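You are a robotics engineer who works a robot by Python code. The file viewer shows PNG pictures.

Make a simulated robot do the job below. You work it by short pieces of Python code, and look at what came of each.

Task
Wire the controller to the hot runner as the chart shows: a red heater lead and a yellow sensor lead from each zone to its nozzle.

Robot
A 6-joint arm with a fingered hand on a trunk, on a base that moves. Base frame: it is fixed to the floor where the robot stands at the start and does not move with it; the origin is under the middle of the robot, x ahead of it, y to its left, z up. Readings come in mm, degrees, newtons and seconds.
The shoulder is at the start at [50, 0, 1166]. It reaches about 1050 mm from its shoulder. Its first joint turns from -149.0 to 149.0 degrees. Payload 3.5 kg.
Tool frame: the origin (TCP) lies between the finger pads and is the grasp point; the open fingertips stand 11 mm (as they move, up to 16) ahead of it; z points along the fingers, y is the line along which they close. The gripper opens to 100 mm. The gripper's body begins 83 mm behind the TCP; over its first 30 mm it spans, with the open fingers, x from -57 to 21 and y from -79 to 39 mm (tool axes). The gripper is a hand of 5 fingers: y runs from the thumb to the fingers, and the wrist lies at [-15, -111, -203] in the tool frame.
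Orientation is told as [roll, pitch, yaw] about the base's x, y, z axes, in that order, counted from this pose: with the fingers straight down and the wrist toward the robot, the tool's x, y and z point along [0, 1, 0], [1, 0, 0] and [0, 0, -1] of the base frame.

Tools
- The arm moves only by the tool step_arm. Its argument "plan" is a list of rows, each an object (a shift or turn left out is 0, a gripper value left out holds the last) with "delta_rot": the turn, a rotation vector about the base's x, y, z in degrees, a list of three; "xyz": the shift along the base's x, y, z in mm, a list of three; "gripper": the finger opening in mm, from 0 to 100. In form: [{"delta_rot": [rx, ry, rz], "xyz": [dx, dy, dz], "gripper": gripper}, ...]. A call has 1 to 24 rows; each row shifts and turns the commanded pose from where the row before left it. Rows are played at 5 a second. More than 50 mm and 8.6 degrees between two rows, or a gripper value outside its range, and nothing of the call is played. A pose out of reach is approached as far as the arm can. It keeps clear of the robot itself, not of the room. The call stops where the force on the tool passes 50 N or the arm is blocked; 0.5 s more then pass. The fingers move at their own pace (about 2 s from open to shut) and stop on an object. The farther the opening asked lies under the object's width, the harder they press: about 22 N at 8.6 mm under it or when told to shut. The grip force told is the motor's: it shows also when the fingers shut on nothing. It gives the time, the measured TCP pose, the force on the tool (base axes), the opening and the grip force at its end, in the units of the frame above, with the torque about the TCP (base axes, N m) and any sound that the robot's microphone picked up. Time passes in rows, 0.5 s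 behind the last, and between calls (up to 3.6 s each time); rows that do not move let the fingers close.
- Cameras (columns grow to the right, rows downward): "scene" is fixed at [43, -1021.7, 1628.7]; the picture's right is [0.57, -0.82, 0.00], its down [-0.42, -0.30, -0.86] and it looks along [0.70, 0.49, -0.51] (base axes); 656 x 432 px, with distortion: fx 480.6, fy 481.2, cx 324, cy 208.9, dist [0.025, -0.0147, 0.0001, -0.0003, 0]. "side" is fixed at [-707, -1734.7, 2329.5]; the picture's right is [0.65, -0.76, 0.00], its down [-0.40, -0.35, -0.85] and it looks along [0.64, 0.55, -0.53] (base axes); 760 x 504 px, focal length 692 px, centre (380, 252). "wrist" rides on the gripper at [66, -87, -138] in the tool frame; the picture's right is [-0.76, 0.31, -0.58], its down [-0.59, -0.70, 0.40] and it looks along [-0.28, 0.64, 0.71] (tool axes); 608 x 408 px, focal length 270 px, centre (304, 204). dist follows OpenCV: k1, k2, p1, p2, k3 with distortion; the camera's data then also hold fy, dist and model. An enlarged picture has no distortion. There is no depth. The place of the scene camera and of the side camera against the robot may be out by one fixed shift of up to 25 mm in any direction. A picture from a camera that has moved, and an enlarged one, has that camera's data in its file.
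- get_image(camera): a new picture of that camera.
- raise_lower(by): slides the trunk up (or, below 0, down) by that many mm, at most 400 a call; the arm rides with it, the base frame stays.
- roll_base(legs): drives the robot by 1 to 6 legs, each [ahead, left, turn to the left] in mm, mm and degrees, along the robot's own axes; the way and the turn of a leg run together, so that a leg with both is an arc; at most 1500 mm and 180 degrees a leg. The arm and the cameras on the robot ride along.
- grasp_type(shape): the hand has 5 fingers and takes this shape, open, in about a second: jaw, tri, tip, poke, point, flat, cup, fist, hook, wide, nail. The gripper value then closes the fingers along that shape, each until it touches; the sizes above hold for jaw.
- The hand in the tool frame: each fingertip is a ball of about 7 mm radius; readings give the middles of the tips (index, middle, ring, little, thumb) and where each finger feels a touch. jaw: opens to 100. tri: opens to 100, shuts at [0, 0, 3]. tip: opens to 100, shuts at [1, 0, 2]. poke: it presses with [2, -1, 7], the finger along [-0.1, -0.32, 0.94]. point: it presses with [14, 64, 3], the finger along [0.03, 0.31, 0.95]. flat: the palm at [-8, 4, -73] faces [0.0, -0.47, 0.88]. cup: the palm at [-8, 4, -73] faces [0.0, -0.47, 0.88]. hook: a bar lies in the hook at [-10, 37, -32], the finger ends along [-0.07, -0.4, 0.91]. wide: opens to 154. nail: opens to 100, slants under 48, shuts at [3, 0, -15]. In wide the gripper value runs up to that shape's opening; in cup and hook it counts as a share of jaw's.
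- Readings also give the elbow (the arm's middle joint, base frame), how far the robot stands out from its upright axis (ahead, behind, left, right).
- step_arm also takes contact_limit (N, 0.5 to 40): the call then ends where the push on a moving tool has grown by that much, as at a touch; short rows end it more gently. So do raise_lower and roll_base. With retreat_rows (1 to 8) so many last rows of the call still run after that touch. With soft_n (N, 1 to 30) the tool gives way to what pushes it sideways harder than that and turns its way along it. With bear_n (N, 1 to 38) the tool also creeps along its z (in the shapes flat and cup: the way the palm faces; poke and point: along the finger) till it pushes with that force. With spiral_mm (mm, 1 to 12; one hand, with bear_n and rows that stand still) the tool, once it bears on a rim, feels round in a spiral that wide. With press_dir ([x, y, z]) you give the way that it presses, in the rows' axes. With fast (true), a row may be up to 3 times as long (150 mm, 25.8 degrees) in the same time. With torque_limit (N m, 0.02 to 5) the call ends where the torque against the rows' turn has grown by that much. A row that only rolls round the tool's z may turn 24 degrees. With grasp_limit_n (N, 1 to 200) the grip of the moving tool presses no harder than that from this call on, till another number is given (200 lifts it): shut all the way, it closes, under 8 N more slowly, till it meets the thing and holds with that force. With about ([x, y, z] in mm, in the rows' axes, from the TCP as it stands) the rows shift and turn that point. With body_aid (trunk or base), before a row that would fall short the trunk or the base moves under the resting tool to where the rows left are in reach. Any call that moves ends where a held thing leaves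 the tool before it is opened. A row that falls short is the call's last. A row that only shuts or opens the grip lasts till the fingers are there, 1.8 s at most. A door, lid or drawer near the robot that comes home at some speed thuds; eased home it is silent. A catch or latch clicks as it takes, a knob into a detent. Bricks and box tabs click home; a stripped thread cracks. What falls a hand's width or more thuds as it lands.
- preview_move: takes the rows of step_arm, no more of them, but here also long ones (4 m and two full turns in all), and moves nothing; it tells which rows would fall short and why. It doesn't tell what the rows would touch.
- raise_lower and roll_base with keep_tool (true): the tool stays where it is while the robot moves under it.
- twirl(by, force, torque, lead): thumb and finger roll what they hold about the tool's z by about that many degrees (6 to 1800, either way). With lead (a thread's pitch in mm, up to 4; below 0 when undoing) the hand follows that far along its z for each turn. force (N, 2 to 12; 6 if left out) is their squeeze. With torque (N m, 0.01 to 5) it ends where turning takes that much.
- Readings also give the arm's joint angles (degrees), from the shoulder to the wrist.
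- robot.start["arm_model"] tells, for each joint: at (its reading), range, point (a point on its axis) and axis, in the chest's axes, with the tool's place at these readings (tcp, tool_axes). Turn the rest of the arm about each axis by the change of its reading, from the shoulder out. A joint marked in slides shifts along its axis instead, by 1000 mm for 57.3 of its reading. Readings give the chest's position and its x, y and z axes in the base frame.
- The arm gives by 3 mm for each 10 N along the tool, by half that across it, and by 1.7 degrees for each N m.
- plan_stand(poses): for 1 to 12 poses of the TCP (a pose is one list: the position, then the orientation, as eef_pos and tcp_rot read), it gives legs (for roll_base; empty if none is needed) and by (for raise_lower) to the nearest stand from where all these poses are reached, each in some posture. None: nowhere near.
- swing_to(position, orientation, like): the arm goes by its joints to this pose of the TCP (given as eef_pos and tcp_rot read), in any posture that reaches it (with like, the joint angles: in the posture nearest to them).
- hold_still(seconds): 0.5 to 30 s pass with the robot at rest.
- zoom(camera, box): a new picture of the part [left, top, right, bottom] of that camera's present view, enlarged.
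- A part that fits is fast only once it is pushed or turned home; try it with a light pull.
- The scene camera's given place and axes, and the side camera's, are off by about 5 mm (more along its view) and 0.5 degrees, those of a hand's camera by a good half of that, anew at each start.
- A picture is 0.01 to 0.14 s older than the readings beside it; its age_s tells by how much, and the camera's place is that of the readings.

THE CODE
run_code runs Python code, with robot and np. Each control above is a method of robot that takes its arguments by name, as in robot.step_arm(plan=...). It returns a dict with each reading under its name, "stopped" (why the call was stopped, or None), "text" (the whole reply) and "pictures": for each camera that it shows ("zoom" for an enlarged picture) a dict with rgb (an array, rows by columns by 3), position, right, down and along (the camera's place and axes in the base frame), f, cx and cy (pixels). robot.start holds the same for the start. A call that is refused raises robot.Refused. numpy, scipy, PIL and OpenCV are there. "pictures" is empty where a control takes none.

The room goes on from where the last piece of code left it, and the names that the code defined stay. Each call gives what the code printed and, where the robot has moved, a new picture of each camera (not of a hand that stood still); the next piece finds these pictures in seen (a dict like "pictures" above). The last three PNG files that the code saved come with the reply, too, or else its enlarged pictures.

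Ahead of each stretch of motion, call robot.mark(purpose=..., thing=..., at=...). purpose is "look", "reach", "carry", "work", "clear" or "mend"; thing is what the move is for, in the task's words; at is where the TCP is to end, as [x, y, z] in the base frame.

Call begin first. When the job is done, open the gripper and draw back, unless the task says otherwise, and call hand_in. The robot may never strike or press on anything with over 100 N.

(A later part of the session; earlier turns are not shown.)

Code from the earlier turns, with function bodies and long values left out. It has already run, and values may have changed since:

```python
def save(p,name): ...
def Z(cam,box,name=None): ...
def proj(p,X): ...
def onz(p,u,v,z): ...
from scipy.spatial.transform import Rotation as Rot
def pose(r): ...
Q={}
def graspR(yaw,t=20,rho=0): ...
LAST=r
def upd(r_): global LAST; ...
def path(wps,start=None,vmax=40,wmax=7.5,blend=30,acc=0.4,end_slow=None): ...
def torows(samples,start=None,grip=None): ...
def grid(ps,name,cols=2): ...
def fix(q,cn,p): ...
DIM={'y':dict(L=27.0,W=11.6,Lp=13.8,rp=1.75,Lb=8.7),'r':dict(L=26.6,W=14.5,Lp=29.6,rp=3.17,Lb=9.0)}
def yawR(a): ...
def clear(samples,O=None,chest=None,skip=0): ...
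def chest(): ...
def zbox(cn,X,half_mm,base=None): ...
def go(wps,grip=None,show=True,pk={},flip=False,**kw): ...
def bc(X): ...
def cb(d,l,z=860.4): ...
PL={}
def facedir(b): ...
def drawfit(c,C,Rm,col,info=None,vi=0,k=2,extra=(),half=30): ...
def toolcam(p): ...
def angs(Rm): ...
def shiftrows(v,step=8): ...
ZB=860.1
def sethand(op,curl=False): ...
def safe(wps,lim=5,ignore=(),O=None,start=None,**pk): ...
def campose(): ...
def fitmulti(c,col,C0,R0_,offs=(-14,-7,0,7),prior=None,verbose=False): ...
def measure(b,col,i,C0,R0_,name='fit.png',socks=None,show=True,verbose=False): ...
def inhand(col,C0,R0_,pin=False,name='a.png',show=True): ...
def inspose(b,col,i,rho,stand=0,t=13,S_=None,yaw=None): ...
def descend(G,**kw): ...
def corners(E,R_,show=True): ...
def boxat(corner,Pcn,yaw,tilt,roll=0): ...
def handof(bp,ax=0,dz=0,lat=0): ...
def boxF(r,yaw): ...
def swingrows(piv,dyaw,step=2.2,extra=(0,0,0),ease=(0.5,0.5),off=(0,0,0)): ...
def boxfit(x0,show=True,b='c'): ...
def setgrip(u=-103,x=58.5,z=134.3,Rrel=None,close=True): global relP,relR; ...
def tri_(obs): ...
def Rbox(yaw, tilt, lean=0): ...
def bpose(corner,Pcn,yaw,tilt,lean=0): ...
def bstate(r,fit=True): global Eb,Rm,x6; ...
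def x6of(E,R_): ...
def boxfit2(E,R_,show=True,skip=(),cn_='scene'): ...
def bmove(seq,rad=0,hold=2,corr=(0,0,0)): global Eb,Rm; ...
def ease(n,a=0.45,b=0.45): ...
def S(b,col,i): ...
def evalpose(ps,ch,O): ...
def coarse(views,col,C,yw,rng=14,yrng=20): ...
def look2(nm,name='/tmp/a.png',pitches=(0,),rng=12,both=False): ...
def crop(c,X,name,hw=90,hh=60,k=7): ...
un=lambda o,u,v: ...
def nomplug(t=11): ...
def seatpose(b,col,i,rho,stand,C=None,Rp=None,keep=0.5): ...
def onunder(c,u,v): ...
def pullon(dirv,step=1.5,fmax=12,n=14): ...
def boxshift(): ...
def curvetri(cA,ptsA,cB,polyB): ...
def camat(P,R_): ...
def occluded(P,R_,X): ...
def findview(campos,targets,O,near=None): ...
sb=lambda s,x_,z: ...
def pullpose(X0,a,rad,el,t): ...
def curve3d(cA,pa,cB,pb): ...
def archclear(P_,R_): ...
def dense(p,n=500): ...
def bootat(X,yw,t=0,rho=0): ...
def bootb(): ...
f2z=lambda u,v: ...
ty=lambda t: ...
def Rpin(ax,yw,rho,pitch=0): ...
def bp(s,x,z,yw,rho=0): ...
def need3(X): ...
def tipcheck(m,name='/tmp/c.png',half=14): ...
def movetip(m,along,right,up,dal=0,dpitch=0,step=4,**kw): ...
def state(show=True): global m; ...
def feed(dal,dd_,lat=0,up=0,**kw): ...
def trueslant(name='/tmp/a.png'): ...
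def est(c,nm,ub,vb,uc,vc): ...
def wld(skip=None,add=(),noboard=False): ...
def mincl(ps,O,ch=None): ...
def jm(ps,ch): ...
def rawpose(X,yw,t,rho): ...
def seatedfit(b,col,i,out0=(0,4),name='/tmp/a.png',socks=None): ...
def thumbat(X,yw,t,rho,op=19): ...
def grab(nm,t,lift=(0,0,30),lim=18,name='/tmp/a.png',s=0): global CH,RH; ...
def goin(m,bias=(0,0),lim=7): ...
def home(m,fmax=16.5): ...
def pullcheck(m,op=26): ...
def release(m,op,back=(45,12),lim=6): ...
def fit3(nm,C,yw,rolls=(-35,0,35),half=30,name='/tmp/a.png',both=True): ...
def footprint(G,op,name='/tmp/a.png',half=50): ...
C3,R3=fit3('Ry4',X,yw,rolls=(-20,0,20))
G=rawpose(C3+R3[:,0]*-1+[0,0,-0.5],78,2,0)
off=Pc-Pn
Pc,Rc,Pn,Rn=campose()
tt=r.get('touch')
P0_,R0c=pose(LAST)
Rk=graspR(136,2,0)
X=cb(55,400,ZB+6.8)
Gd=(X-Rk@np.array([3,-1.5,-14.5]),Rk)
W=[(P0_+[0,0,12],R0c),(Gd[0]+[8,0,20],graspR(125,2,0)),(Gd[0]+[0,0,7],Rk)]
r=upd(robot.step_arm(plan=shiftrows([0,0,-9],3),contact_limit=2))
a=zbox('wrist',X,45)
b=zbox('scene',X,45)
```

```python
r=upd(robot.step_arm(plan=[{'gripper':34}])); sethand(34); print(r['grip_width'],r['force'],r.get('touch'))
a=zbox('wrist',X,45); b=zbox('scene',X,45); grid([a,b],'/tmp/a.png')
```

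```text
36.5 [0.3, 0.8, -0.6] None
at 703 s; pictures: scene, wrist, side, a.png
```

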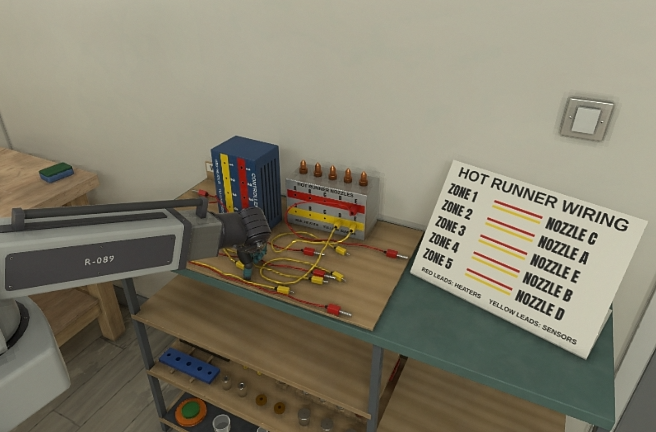

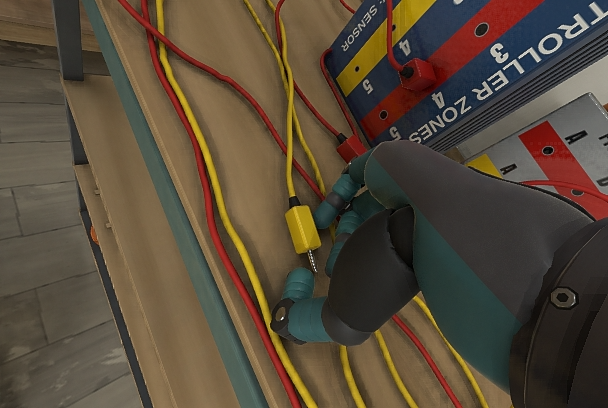

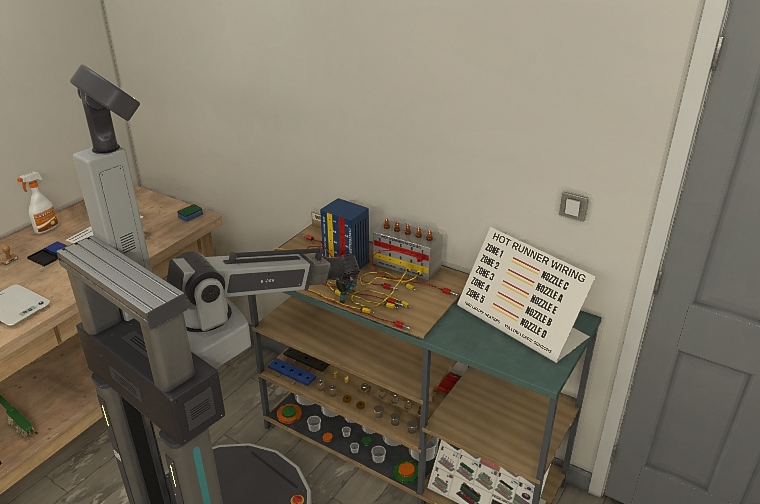

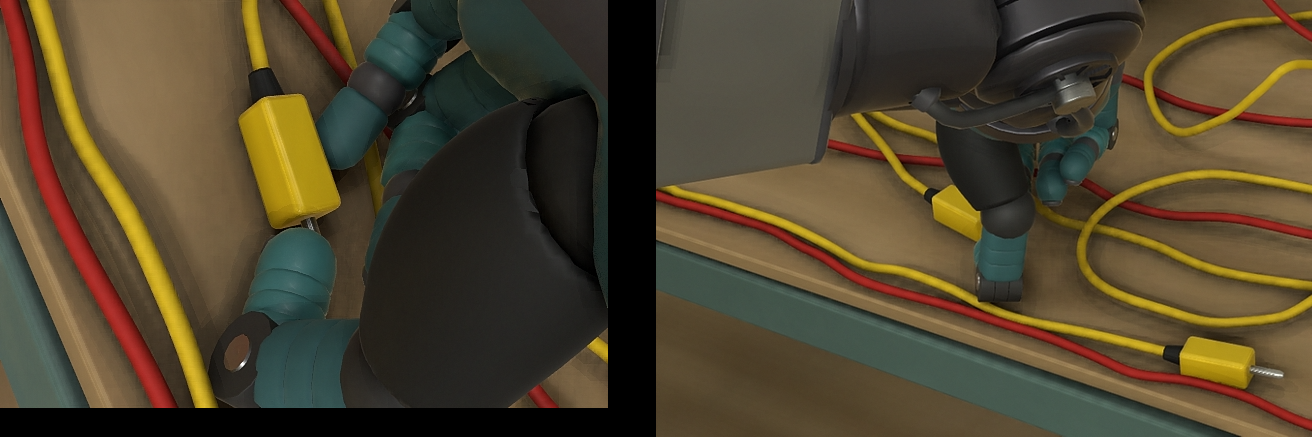

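```python
cw=fix(Q,'wrist',robot.get_image(camera='wrist')['pictures']['wrist']); X=onz(cw,303,229,867); X2=onz(cw,293,199,867); yw=np.degrees(np.arctan2(*(X-X2)[1::-1])); print(X,bc(X),yw)
PL['Ry4']=(X,yw); C2,y2,Rp=look2('Ry4'); PL['Ry4']=(C2,y2); sethand(22)
for dy in (0,100,180,260):
  ch=chest()[0]+[0,dy,0]; res=[]
  for yw in (-80,-86,-92):
    for t in (-20,-10,0,6,12):
      for rho in (4,7):
        G=rawpose(C2+[0,0,1],yw,t,rho); e=evalpose([G],ch,wld('Ry4',noboard=True))
        if e[0]>=2 and e[2]>0 and e[3][0]>0: res.append((yw,t,rho,e[0],e[3][:2]))
  print(ch[1].round(),res)
```

```text
[ 725.3 -298.3  867. ] [ 58.1 389.3] -91.150454962498
Ry4 was [ 725.3 -298.3] -91.2 now [ 725.2 -298.2  866.2] pitch,yaw,roll [  0.1 -92.1   0.1] [(509, 17)] 61.9
-289.0 [(-80, -20, 4, 2, (20.7, 'c')), (-80, -20, 7, 4, (25.2, 'c')), (-86, -20, 4, 2, (32.1, 'c')), (-86, -20, 7, 5, (35.2, 'Rr3p')), (-92, -20, 7, 2, (37.4, 'Rr3p'))]
-189.0 [(-80, -20, 7, 3, (25.2, 'c')), (-86, -20, 7, 3, (35.2, 'Rr3p')), (-86, -10, 4, 4, (2.1, 'c')), (-86, -10, 7, 6, (7.6, 'c')), (-92, -20, 4, 2, (36.2, 'Rr3p')), (-92, -20, 7, 4, (37.4, 'Rr3p')), (-92, -10, 4, 4, (12.1, 'c')), (-92, -10, 7, 5, (16.2, 'c'))]
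-109.0 [(-80, -20, 7, 2, (25.2, 'c')), (-86, -20, 7, 2, (35.2, 'Rr3p')), (-86, -10, 4, 3, (2.1, 'c')), (-86, -10, 7, 6, (7.6, 'c')), (-92, -20, 7, 3, (37.4, 'Rr3p')), (-92, -10, 4, 3, (12.1, 'c')), (-92, -10, 7, 6, (16.2, 'c'))]
-29.0 [(-80, -20, 7, 2, (25.2, 'c')), (-86, -20, 7, 2, (35.2, 'Rr3p')), (-86, -10, 4, 4, (2.1, 'c')), (-86, -10, 7, 6, (7.6, 'c')), (-92, -20, 7, 2, (37.4, 'Rr3p')), (-92, -10, 4, 3, (12.1, 'c')), (-92, -10, 7, 6, (16.2, 'c'))]
at 704 s; pictures: a.png
```

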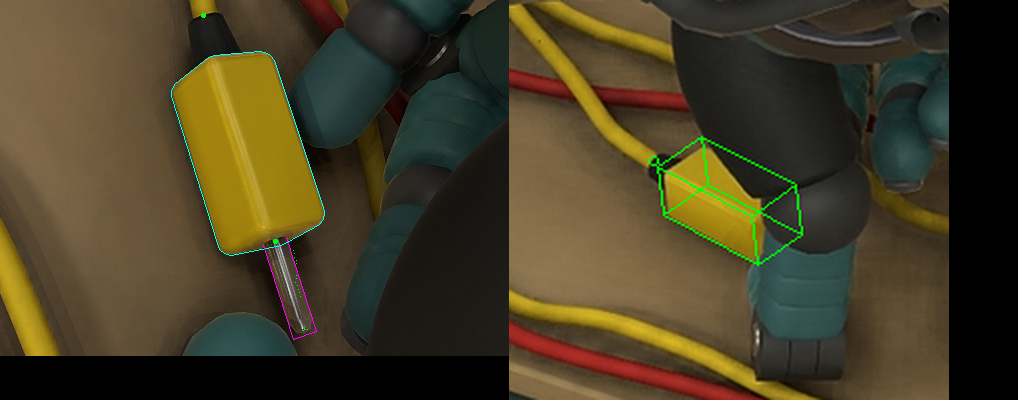

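```python
G=rawpose(C2+yawR(y2)[:,0]*0+[0,0,1.6],-87,-19,6); H=(G[0]+[0,0,26],G[1]); P0_,R0c=pose(LAST)
W=[(P0_+R0c@np.array([-6,0,0])+[0,0,9],R0c),(P0_+R0c@np.array([-7,0,0])+[0,0,28],R0c),(P0_+[42,-10,52],graspR(90,2,0)),(cb(55,440,910),graspR(20,0,2)),(cb(45,452,908),graspR(-40,-12,6)),(cb(55,410,900),graspR(-80,-19,6)),H]
safe(W,ignore=('board','Ry4'),wmax=8.4,vmax=30,blend=10)
print(evalpose([G],chest()[0],wld('Ry4')))
```

```text
rows 30 [(26, 5, np.float64(-115.6)), (27, 5, np.float64(-115.6)), (25, 'self', np.float64(0.2)), (26, 'self', np.float64(-0.6)), (27, 'self', np.float64(-0.6))] {'Ry4': (14.8, 28, 3)}
Traceback (most recent call last):
  File "code347", line 3, in <module>
    safe(W,ignore=('board','Ry4'),wmax=8.4,vmax=30,blend=10)
    ~~~~^^^^^^^^^^^^^^^^^^^^^^^^^^^^^^^^^^^^^^^^^^^^^^^^^^^^
  File "code79", line 5, in safe
    assert not bad and all(v[0]>lim for k,v in cl.items() if not any(k.startswith(g) for g in ignore))
           ^^^^^^^^^^^^^^^^^^^^^^^^^^^^^^^^^^^^^^^^^^^^^^^^^^^^^^^^^^^^^^^^^^^^^^^^^^^^^^^^^^^^^^^^^^^
AssertionError
at 704 s; pictures: none, as the robot has not moved
```

```python
H=(G[0]+[0,0,26],graspR(-87,-19,8))
W=[(P0_+R0c@np.array([-6,0,0])+[0,0,9],R0c),(P0_+R0c@np.array([-7,0,0])+[0,0,28],R0c),(P0_+[42,-10,52],graspR(90,2,0)),(cb(55,440,910),graspR(20,0,4)),(cb(45,452,908),graspR(-40,-10,12)),(cb(55,410,898),graspR(-80,-18,11)),H]
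safe(W,ignore=('board','Ry4'),wmax=8.4,vmax=30,blend=10)
robot.mark(purpose='reach',thing='yellow sensor lead for nozzle B',at=[float(x) for x in G[0]])
sm=path(W,wmax=8.4,vmax=30,blend=10); rows=torows(sm)
for i,rw in enumerate(rows): rw['gripper']=34. if i<8 else 22.
for i in range(0,len(rows),24):
    r=upd(robot.step_arm(plan=rows[i:i+24])); assert not r['stopped'],r['stopped']
C2,y2,Rp=look2('Ry4'); PL['Ry4']=(C2,y2)
```

```text
rows 30 [] {'Ry4': (14.4, 28, 3)}
Ry4 was [ 725.2 -298.2] -92.1 now [ 723.5 -296.4  866.9] pitch,yaw,roll [ -0.5 -92.3   0.4] [(378, 24)] 54.9
at 711 s; pictures: scene, wrist, side, a.png
```

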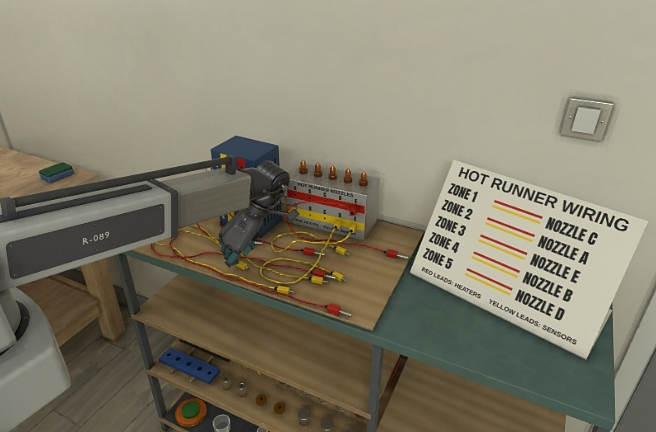

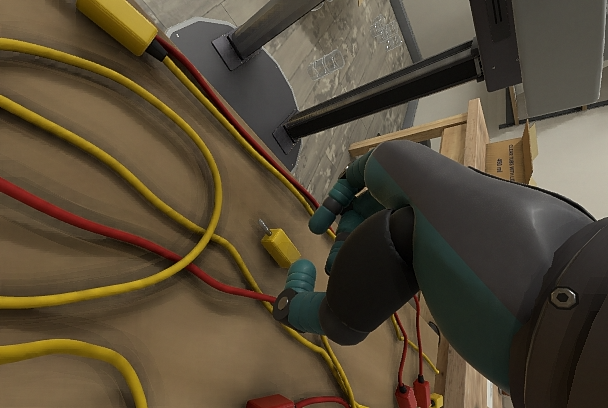

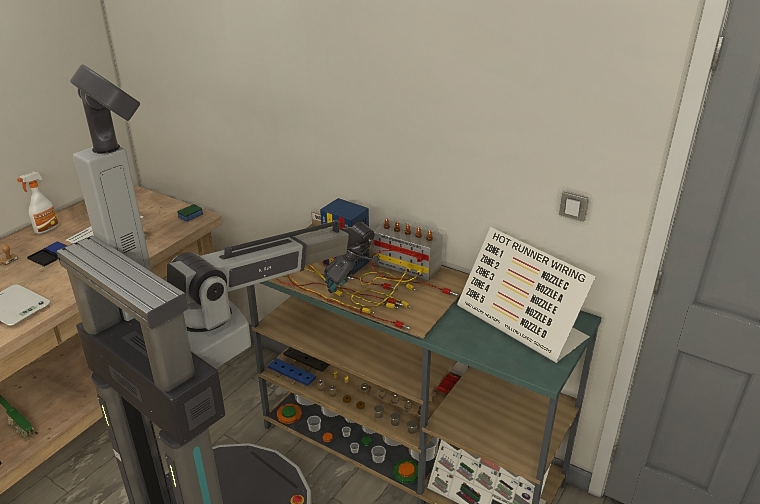

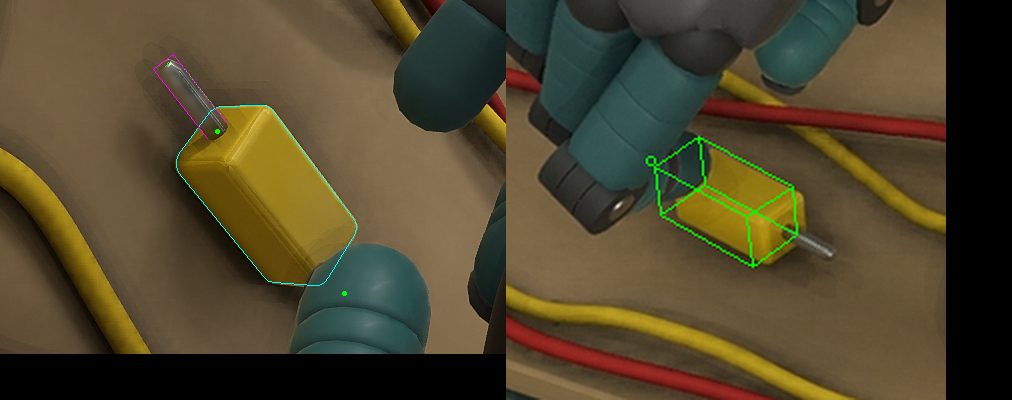

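```python
def pinch(G,lim=12,col='y'):
    Pc,Rc,Pn,Rn=campose(); e=G[0]-Pc; print('err',(-e).round(1)); e[2]=0
    pre=[{'xyz':[float(x) for x in e*0.9]}] if np.linalg.norm(e)>1.0 else []
    r=upd(robot.step_arm(plan=pre+[{'gripper':0}],grasp_limit_n=lim)); tt=r.get('touch'); print('closed',r['grip_width'],r['force'],tt,r['fingertips'][0],r['fingertips'][4])
    return bool(tt and tt[0] and tt[4] and DIM[col]['W']-3.5<tt[0][1]-tt[4][1]<DIM[col]['W']+3.5)
G=rawpose(np.r_[C2[:2],ZB+8.1]+yawR(y2)[:,0]*-1,-88,-19,5.5); print(evalpose([G],chest()[0],wld('Ry4')))
r=descend(G,contact_limit=6)
ok=pinch(G); print(ok)
a=zbox('wrist',C2,35); b=zbox('scene',C2,30); grid([a,b],'/tmp/a.png')
```

```text
(4, np.float64(8.4), 4, (-0.9, 'board', 3), array([  12., -111.,  168.]))
down [726.8, -286.9, 856.6] [-0.1, -0.4, 1.0] [[6.0, 18.2, -6.5], None, None, None, None] stopped in row 5: the force on the tool changed by as much as was asked; the commanded pose now lies on the row's line, as far along as the tool got
err [ 1.9 -1.4  1.6]
closed 6.7 [0.7, 0.2, 0.8] [[6.2, 5.8, -14.7], None, None, None, [3.0, -7.2, -15.1]] [5.7, 9.3, -15.4] [2.8, -12.6, -14.9]
True
at 715 s; pictures: scene, wrist, side, a.png
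```

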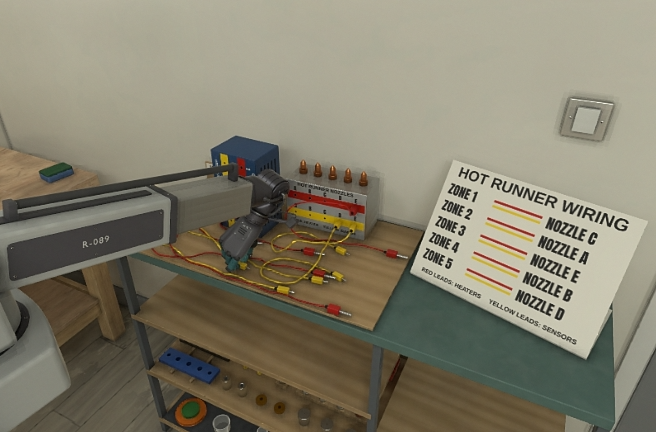

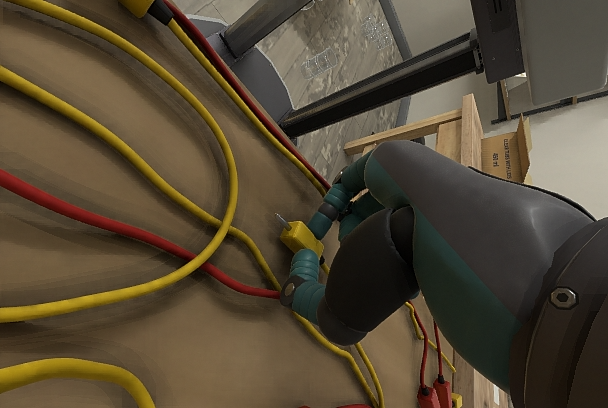

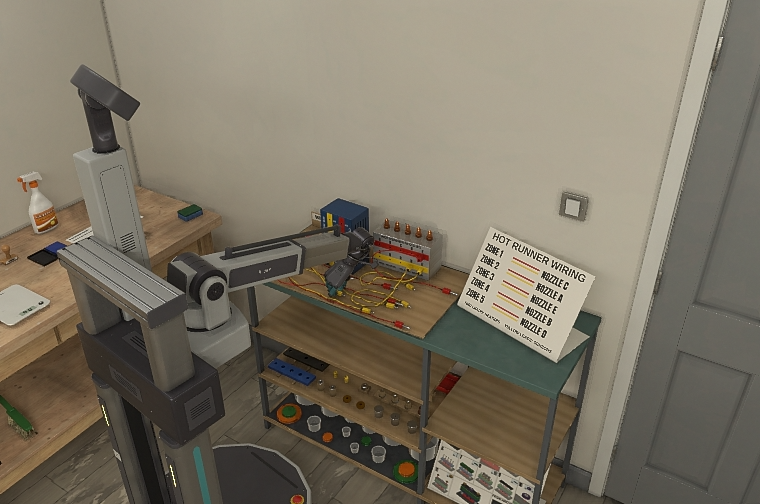

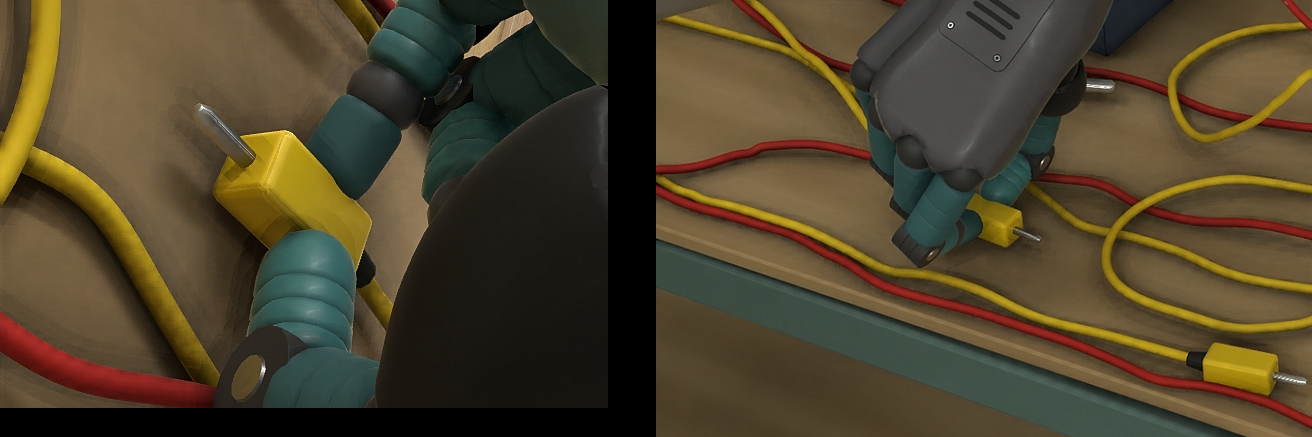

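```python
PL.pop('Ry4',None); sethand(11,True); P0_,R0c=pose(LAST)
Gp=rawpose(cb(56,402,ZB+6.8),-8,15,0)
W=[(P0_+[0,0,14],graspR(-87,-18,9)),rawpose(cb(42,425,ZB+34),-60,-10,16),rawpose(cb(42,425,ZB+36),-30,5,10),(Gp[0]+[0,0,20],Gp[1])]
safe(W,ignore=('board',),vmax=20,wmax=7.5,blend=8); print(evalpose([Gp],chest()[0],wld()))
robot.mark(purpose='work',thing='yellow sensor lead for nozzle B',at=[float(x) for x in Gp[0]])
r=go(W,pk=dict(vmax=20,wmax=7.5,blend=8),show=False)
Pc,Rc,Pn,Rn=campose(); dz=Gp[0][2]-Pc[2]; print(dz)
r=upd(robot.step_arm(plan=shiftrows([0,0,dz-0.5],4),contact_limit=7,grasp_limit_n=7)); print(r['eef_pos'],r['force'],r.get('touch'),r['stopped'])
CH,RH=inhand('y',np.array([3.9,-1.5,-13.5]),ty(12),pin=True,name='/tmp/a.png')
b=zbox('scene',Gp[0],30); save(b,'/tmp/b.png')
```

```text
rows 14 [] {}
(34, np.float64(3.5), 39, (-0.3, 'board', 0), array([-41., -76., 126.]))
-19.854992763256746
[726.0, -311.1, 856.9] [-1.1, 0.1, -0.7] [[3.2, 7.1, -14.2], None, None, None, [2.0, -6.0, -14.3]] stopped in row 6: the force on the tool changed by as much as was asked; the commanded pose now lies on the row's line, as far along as the tool got
in hand [  6.4   0.1 -12.1] [13.8 10.3  0.8] [(260, 23)] 33.5
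at 720 s; pictures: scene, wrist, side, a.png, b.png
```

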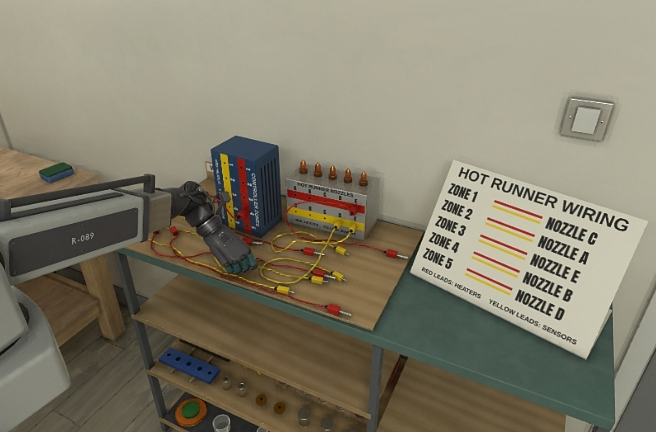

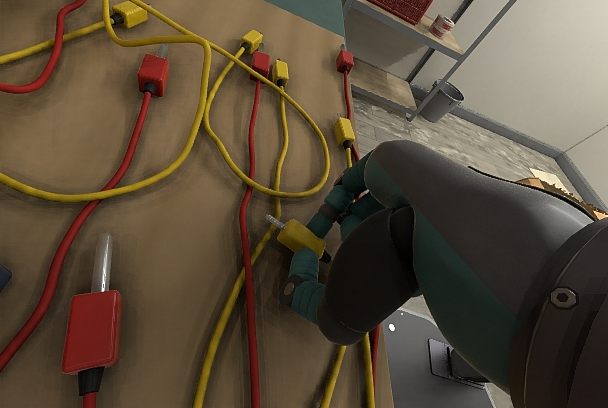

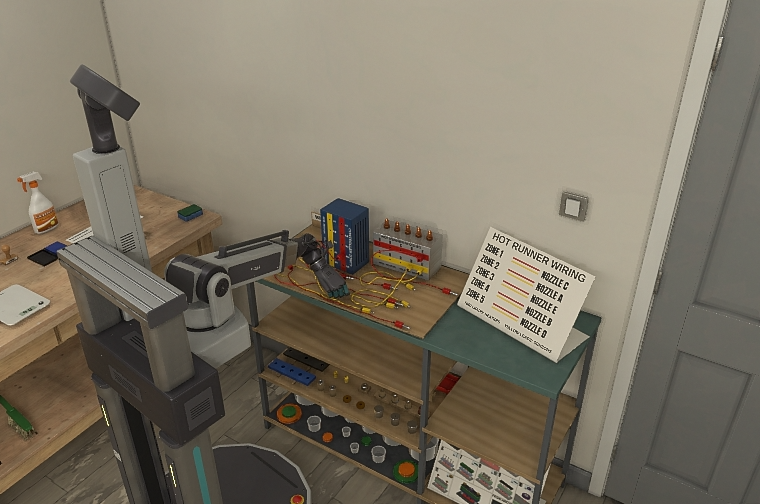

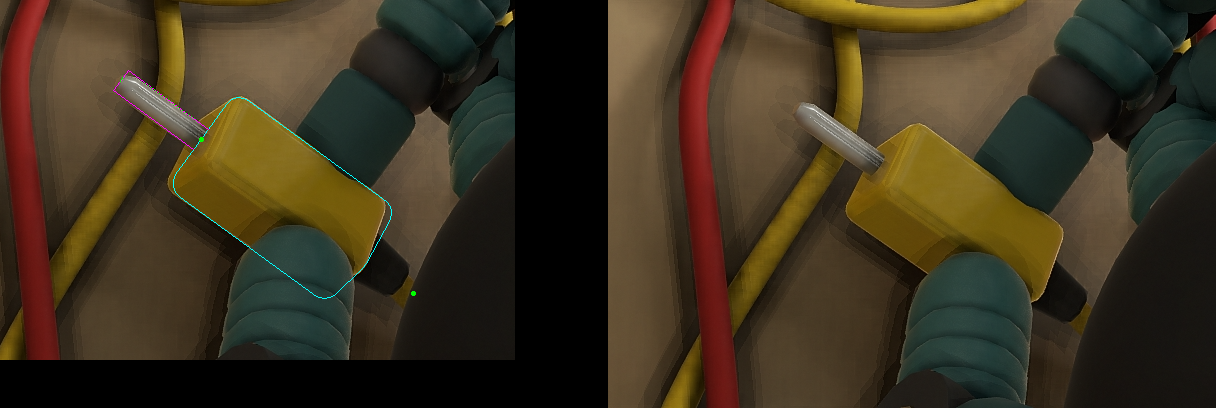

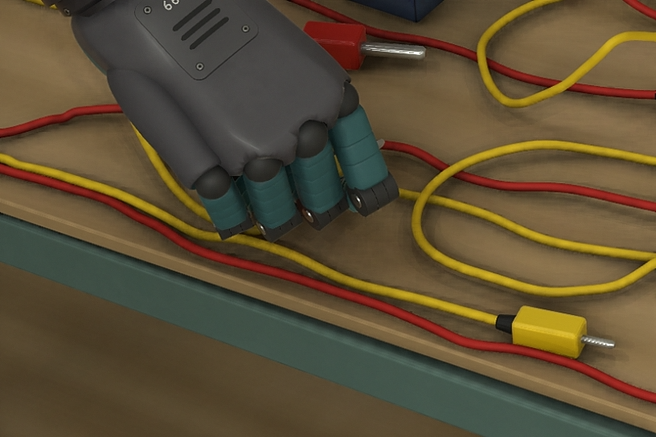

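```python
def inhand2(col,C0,R0_,name='/tmp/a.png',offs=(-10,0,8)):
    w0=robot.get_image(camera='wrist')['pictures']['wrist']; ct=toolcam(w0); d=DIM[col]; Lt=d['L']/2+d['Lp']; mid=C0+R0_[:,0]*(Lt-d['L']/2-6)/2
    u,v=proj(ct,mid); hw=53 if col=='y' else 68; hh=int(round(hw*408/608)); a=Z('wrist',[int(u)-hw,int(v)-hh,int(u)+hw,int(v)+hh]); ca=toolcam(a)
    C,Rm,n,inf=fitmulti(ca,col,C0,R0_,offs=offs,verbose=False); print('in hand',C.round(1),angs(Rm).round(1),n,round(inf['cost'],1))
    if name: grid([drawfit(ca,C,Rm,col,inf,k=1,half=26 if col=='y' else 36)],name,cols=1)
    return C,Rm
CH,RH=inhand2('y',np.array([5,-0.5,-13.0]),ty(3))
Pc,Rc,Pn,Rn=campose(); print((Pc+Rc@CH)[2]-ZB,(Rc@RH)[:,0])
```

```text
in hand [  7.4  -0.2 -12.6] [ 1.   0.6 -1.7] [(480, 22)] 37.6
11.53691275137487 [ 1.  -0.1  0.2]
at 720 s; pictures: a.png
```

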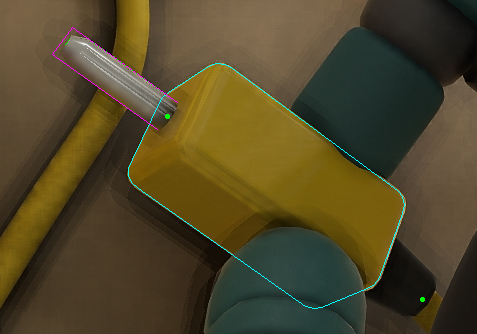

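```python
r=upd(robot.step_arm(plan=[{'xyz':[0,0,-2.2]},{'xyz':[0,0,-2.2]},{'xyz':[0,0,-2.0]}],grasp_limit_n=4)); print(r['eef_pos'],r['force'],r['grasp_force'],r.get('touch'),r['stopped'])
CH,RH=inhand2('y',CH,ty(8))
Pc,Rc,Pn,Rn=campose(); print((Pc+Rc@CH)[2]-ZB,(Rc@RH)[:,0].round(3))
```

```text
[726.2, -309.6, 851.8] [1.0, -0.1, 3.6] 3.5 [[4.6, 6.8, -15.7], None, None, None, [1.2, -6.6, -13.0]] None
in hand [  7.6   0.3 -12.9] [ 8.2  1.7 -0.6] [(513, 22)] 38.4
6.798017809669659 [ 1.  -0.2  0.1]
at 721 s; pictures: scene, wrist, side, a.png
```

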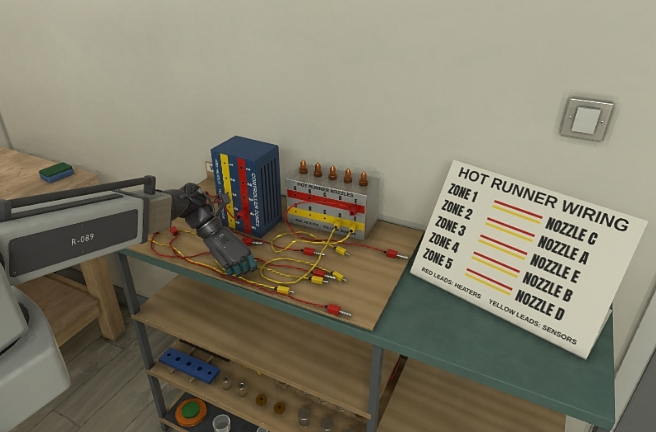

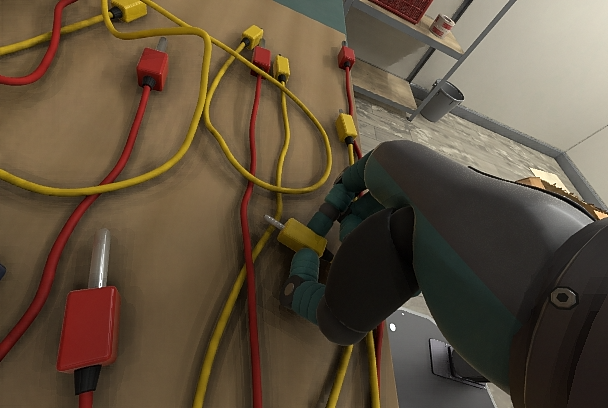

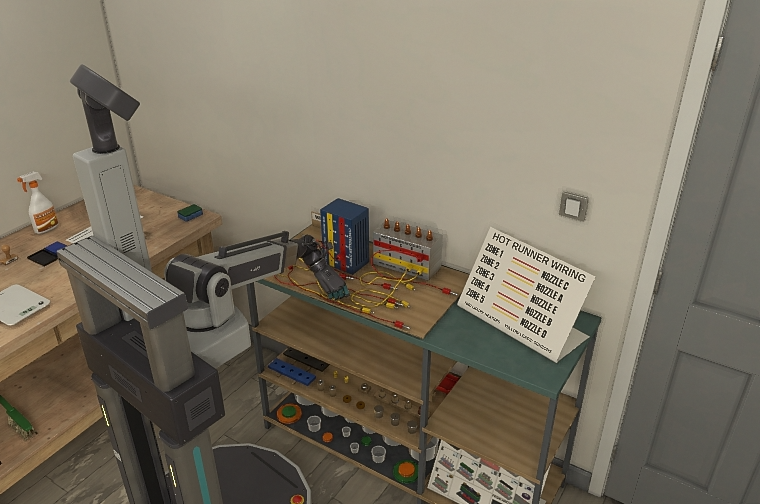

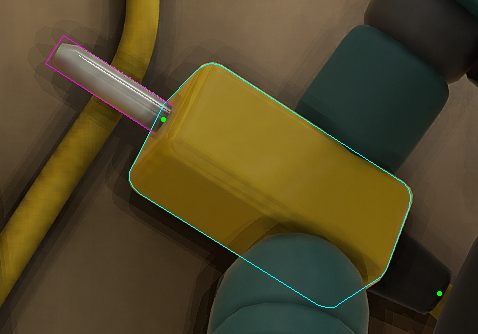

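```python
P0_,R0c=pose(LAST); R1=R0c@Rot.from_euler('y',5,degrees=True).as_matrix(); print((R1[:,0]).round(3),R0c[:,0].round(3))
piv=np.array([3,0,-14.3]); P1=P0_+R0c@piv-R1@piv
rows=torows(path([(P1,R1)],wmax=2.5))+[{'gripper':0}]
r=upd(robot.step_arm(plan=rows[:-1])); r=upd(robot.step_arm(plan=[{'gripper':0},{}],grasp_limit_n=18)); print(r['force'],r['grasp_force'],r.get('touch'))
r=upd(robot.step_arm(plan=[{'xyz':[0,0,8]},{'xyz':[0,-2,14]},{'xyz':[2,-6,14]}])); print(r['force'],r['grasp_force'],r.get('touch'))
CH,RH=inhand2('y',CH,ty(12))
for rho in (18,22,26):
    ps=[seatpose('h','y',1,rho,s_) for s_ in (60,33,0,-14)]; print(rho,evalpose(ps,chest()[0],wld()),clear(ps,wld()))
```

```text
[ 0.9 -0.1  0.3] [ 1.  -0.1  0.2]
[1.4, 1.1, 6.3] 18.0 [[3.1, 6.5, -13.4], None, None, None, [1.3, -7.5, -12.1]]
[-0.4, 0.1, -0.4] 18.0 [[2.7, 6.5, -13.5], None, None, None, [0.9, -6.1, -13.2]]
in hand [  7.   -0.8 -12.3] [10.3 -5.2 -1.4] [(431, 19)] 22.8
18 (42, np.float64(4.5), 42, (-5.6, 'c', 15), array([-19., -73.,  92.])) {'c': (-5.6, 3, 15), 'h': (10.8, 3, 2), 'nozzles': (3.6, 3, 16), 'board': (34.7, 0, 3), 'Rr4': (28.9, 0, 3), 'Rr4b': (30.1, 0, 3), 'hy3': (33.9, 3, 4), 'hy3b': (36.7, 2, 4)}
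22 (41, np.float64(4.4), 41, (5.4, 'nozzles', 16), array([-15., -74.,  90.])) {'c': (9.3, 3, 15), 'h': (10.8, 3, 2), 'nozzles': (5.4, 3, 16), 'board': (33.9, 3, 3), 'Rr4': (27.9, 0, 3), 'Rr4b': (29.5, 0, 3), 'hy3': (32.0, 3, 4), 'hy3b': (34.7, 2, 4)}
26 (41, np.float64(4.2), 41, (6.6, 'nozzles', 16), array([-11., -74.,  88.])) {'c': (24.1, 3, 15), 'h': (10.8, 3, 2), 'nozzles': (6.6, 3, 16), 'board': (33.0, 0, 3), 'Rr4': (26.7, 1, 8), 'Rr4b': (28.9, 0, 3), 'hy3': (30.5, 3, 4), 'hy3b': (33.1, 2, 4)}
at 725 s; pictures: scene, wrist, side, a.png
```

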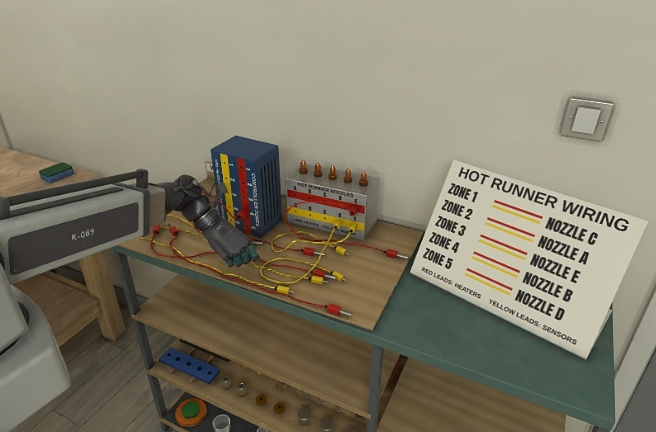

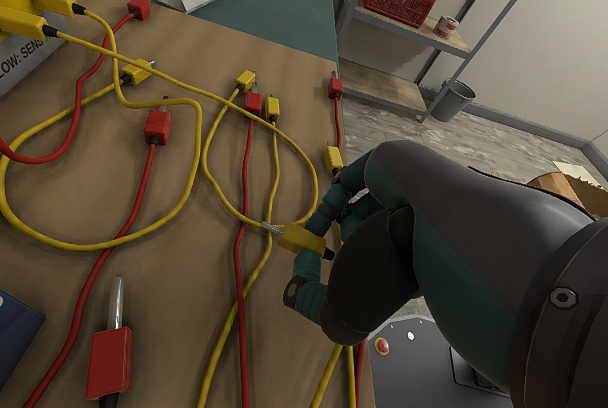

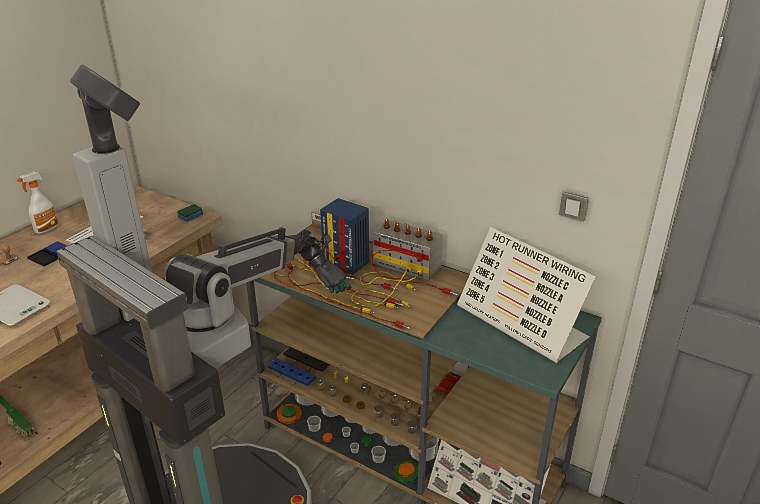

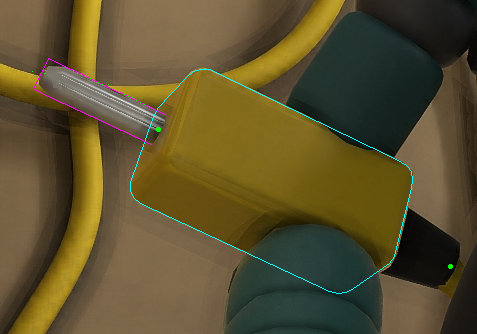

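```python
Gs=seatpose('h','y',1,24,33); dh=facedir('h'); P0_,R0c=pose(LAST)
W=[(Gs[0]-dh*115+[0,0,20],Gs[1]),(Gs[0]-dh*35+[0,0,14],Gs[1]),Gs]
safe(W,vmax=30,wmax=7.5,blend=15)
robot.mark(purpose='carry',thing='yellow sensor lead into nozzle B',at=[float(x) for x in seatpose('h','y',1,24,-14)[0]])
r=go(W,pk=dict(vmax=30,wmax=7.5,blend=15,end_slow=0.3))
m=measure('h','y',1,CH,RH,name='/tmp/a.png')
b=zbox('scene',S('h','y',1),60); save(b,'/tmp/b.png')
```

```text
rows 10 [] {}
stopped: None | t: 727.3 | eef_pos: [903.2, -342.5, 892.3] | tcp_rot: [8.5, 23.9, -84.0] | force: [0.0, 0.2, -0.2] | moment: [0.02, 0.01, -0.01] | grip_width: 4.9 | grasp_force: 18.2 | fingertips: [[4.4, 9.4, -14.5], [-7.3, -14.7, -48.5], [-23.4, -19.5, -54.6], [-32.6, -18.4, -61.8], [2.5, -12.4, -15.4]] | touch: [[2.6, 7.1, -12.9], None, None, None, [1.8, -5.6, -13.4]] | joint angles: [3.2, 82.1, 0.0, 12.2, -12.6, -73.5, 87.9] | joints allow a turn about the tool's z of: [70.0, -190.0]
shift [2.16, 0.65, -0.64, -0.16, -0.06, 0.16] {('y', 0): (0.45, [0.4, -0.3]), ('y', 1): (0.44, [-0.3, -0.5]), ('y', 2): (0.54, [0.7, -0.3]), ('r', 0): (0.32, [-0.3, 1.6]), ('r', 1): (0.37, [-0.2, -0.7]), ('r', 2): (0.46, [1.3, -0.6]), ('r', 3): (0.33, [-1.1, 6.2])}
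plug [  7.7  -0.9 -12.7] [ 9.  -2.8 -3.4] [(468, 22)] cost 29.9 | tip [35.3 -2.3 -8.4] | tip-socket along,right,up [-34.06, 3.45, 1.6] axis right,up deg [2.8 0.7]
at 727 s; pictures: scene, wrist, side, a.png, b.png
```

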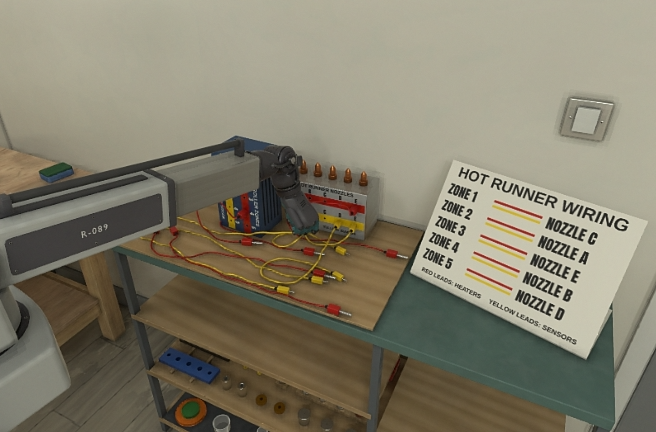

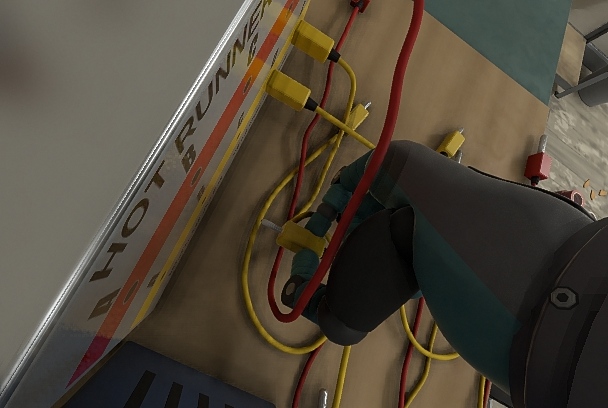

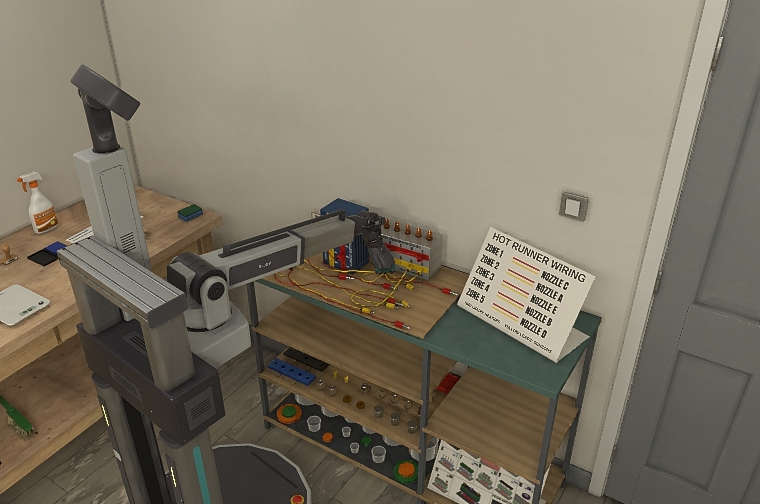

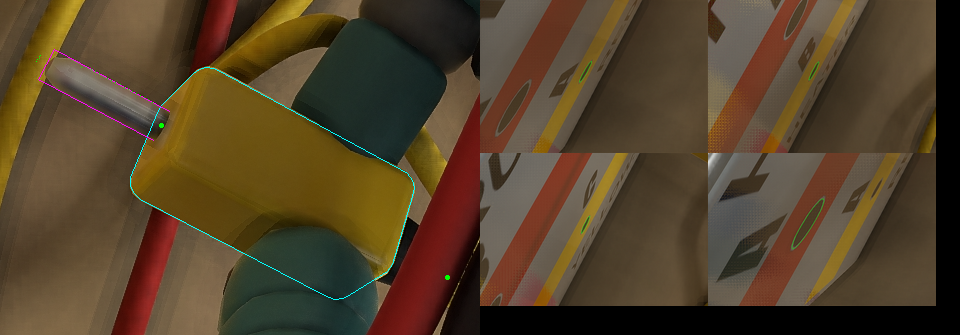

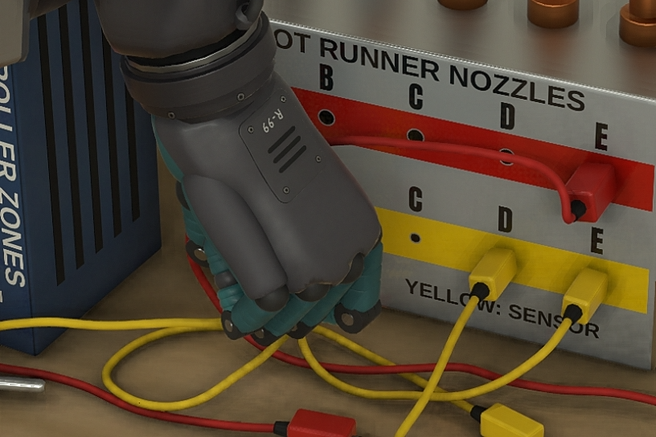

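```python
robot.mark(purpose='work',thing='yellow sensor lead into nozzle B',at=[float(x) for x in seatpose('h','y',1,24,-14)[0]])
r,dp=goin(m)
if dp>4 :
    sn=home(m); print('snap',sn)
a=zbox('wrist',S('h','y',1),30); b=zbox('scene',S('h','y',1),40); grid([a,b],'/tmp/a.png')
```

```text
depth 7.3 [-3.4, -0.2, 0.5] None None
depth 16.1 [-9.9, -2.5, 0.8] None None
depth 16.5 [-10.3, -2.3, 0.6] snap None
depth 17.1 [-15.4, -2.8, 1.5] None None
snap True
at 732 s; pictures: scene, wrist, side, a.png
```

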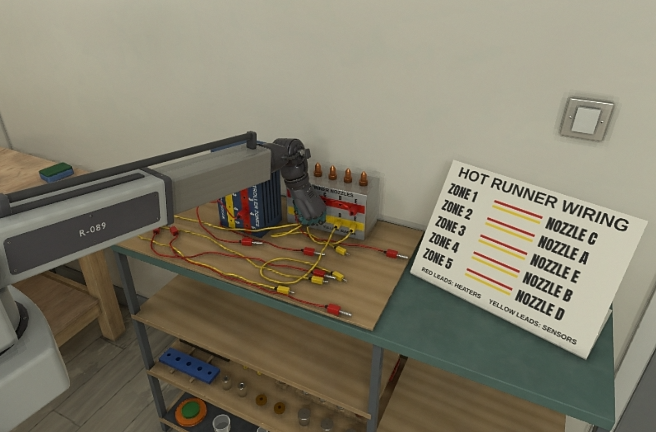

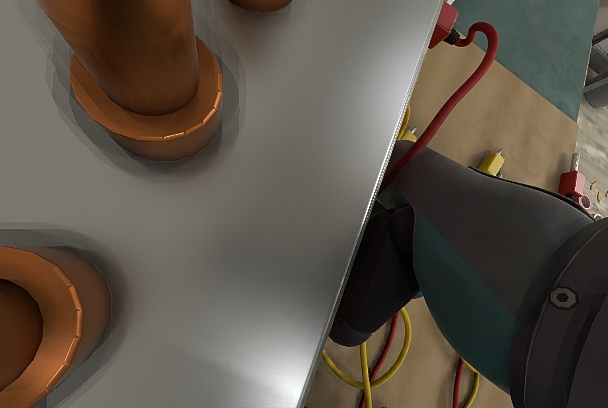

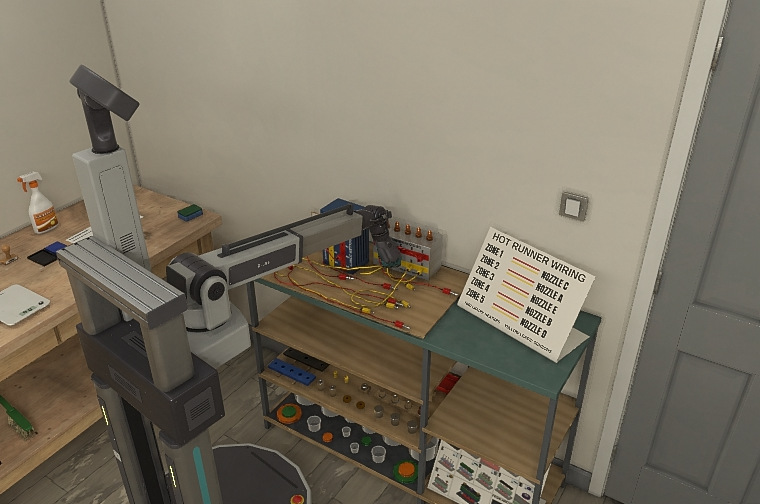

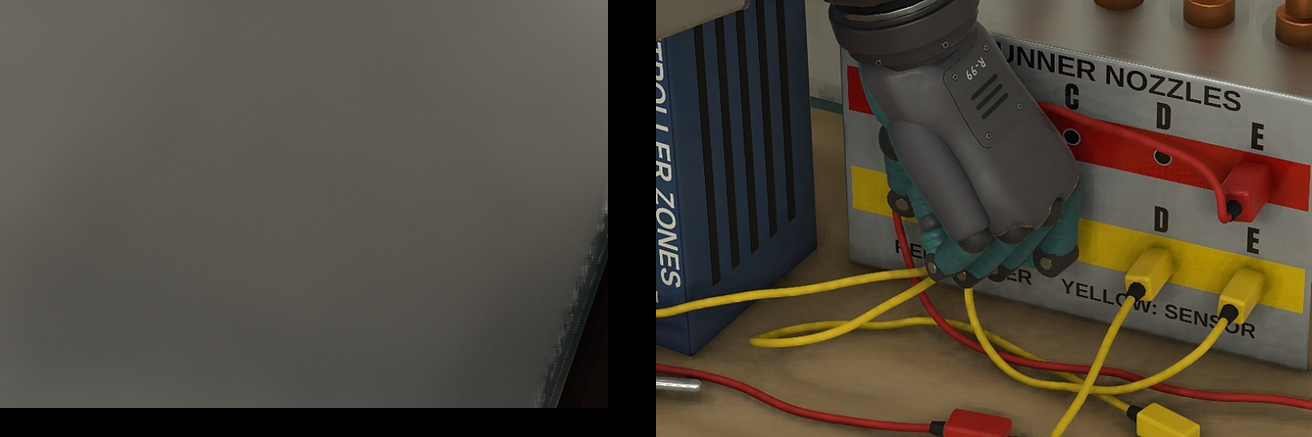

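```python
f=pullcheck(m); r=release(m,28,back=(75,14))
b=zbox('scene',S('h','y',1)-facedir('h')*40,90); save(b,'/tmp/a.png')
```

```text
pull 2.8 depth 17.1 -> 14.9 [2.9, 0.0, 0.8] None
back [877.6, -344.8, 906.0] [-0.4, 0.8, 1.2] None
at 738 s; pictures: scene, wrist, side, a.png
```

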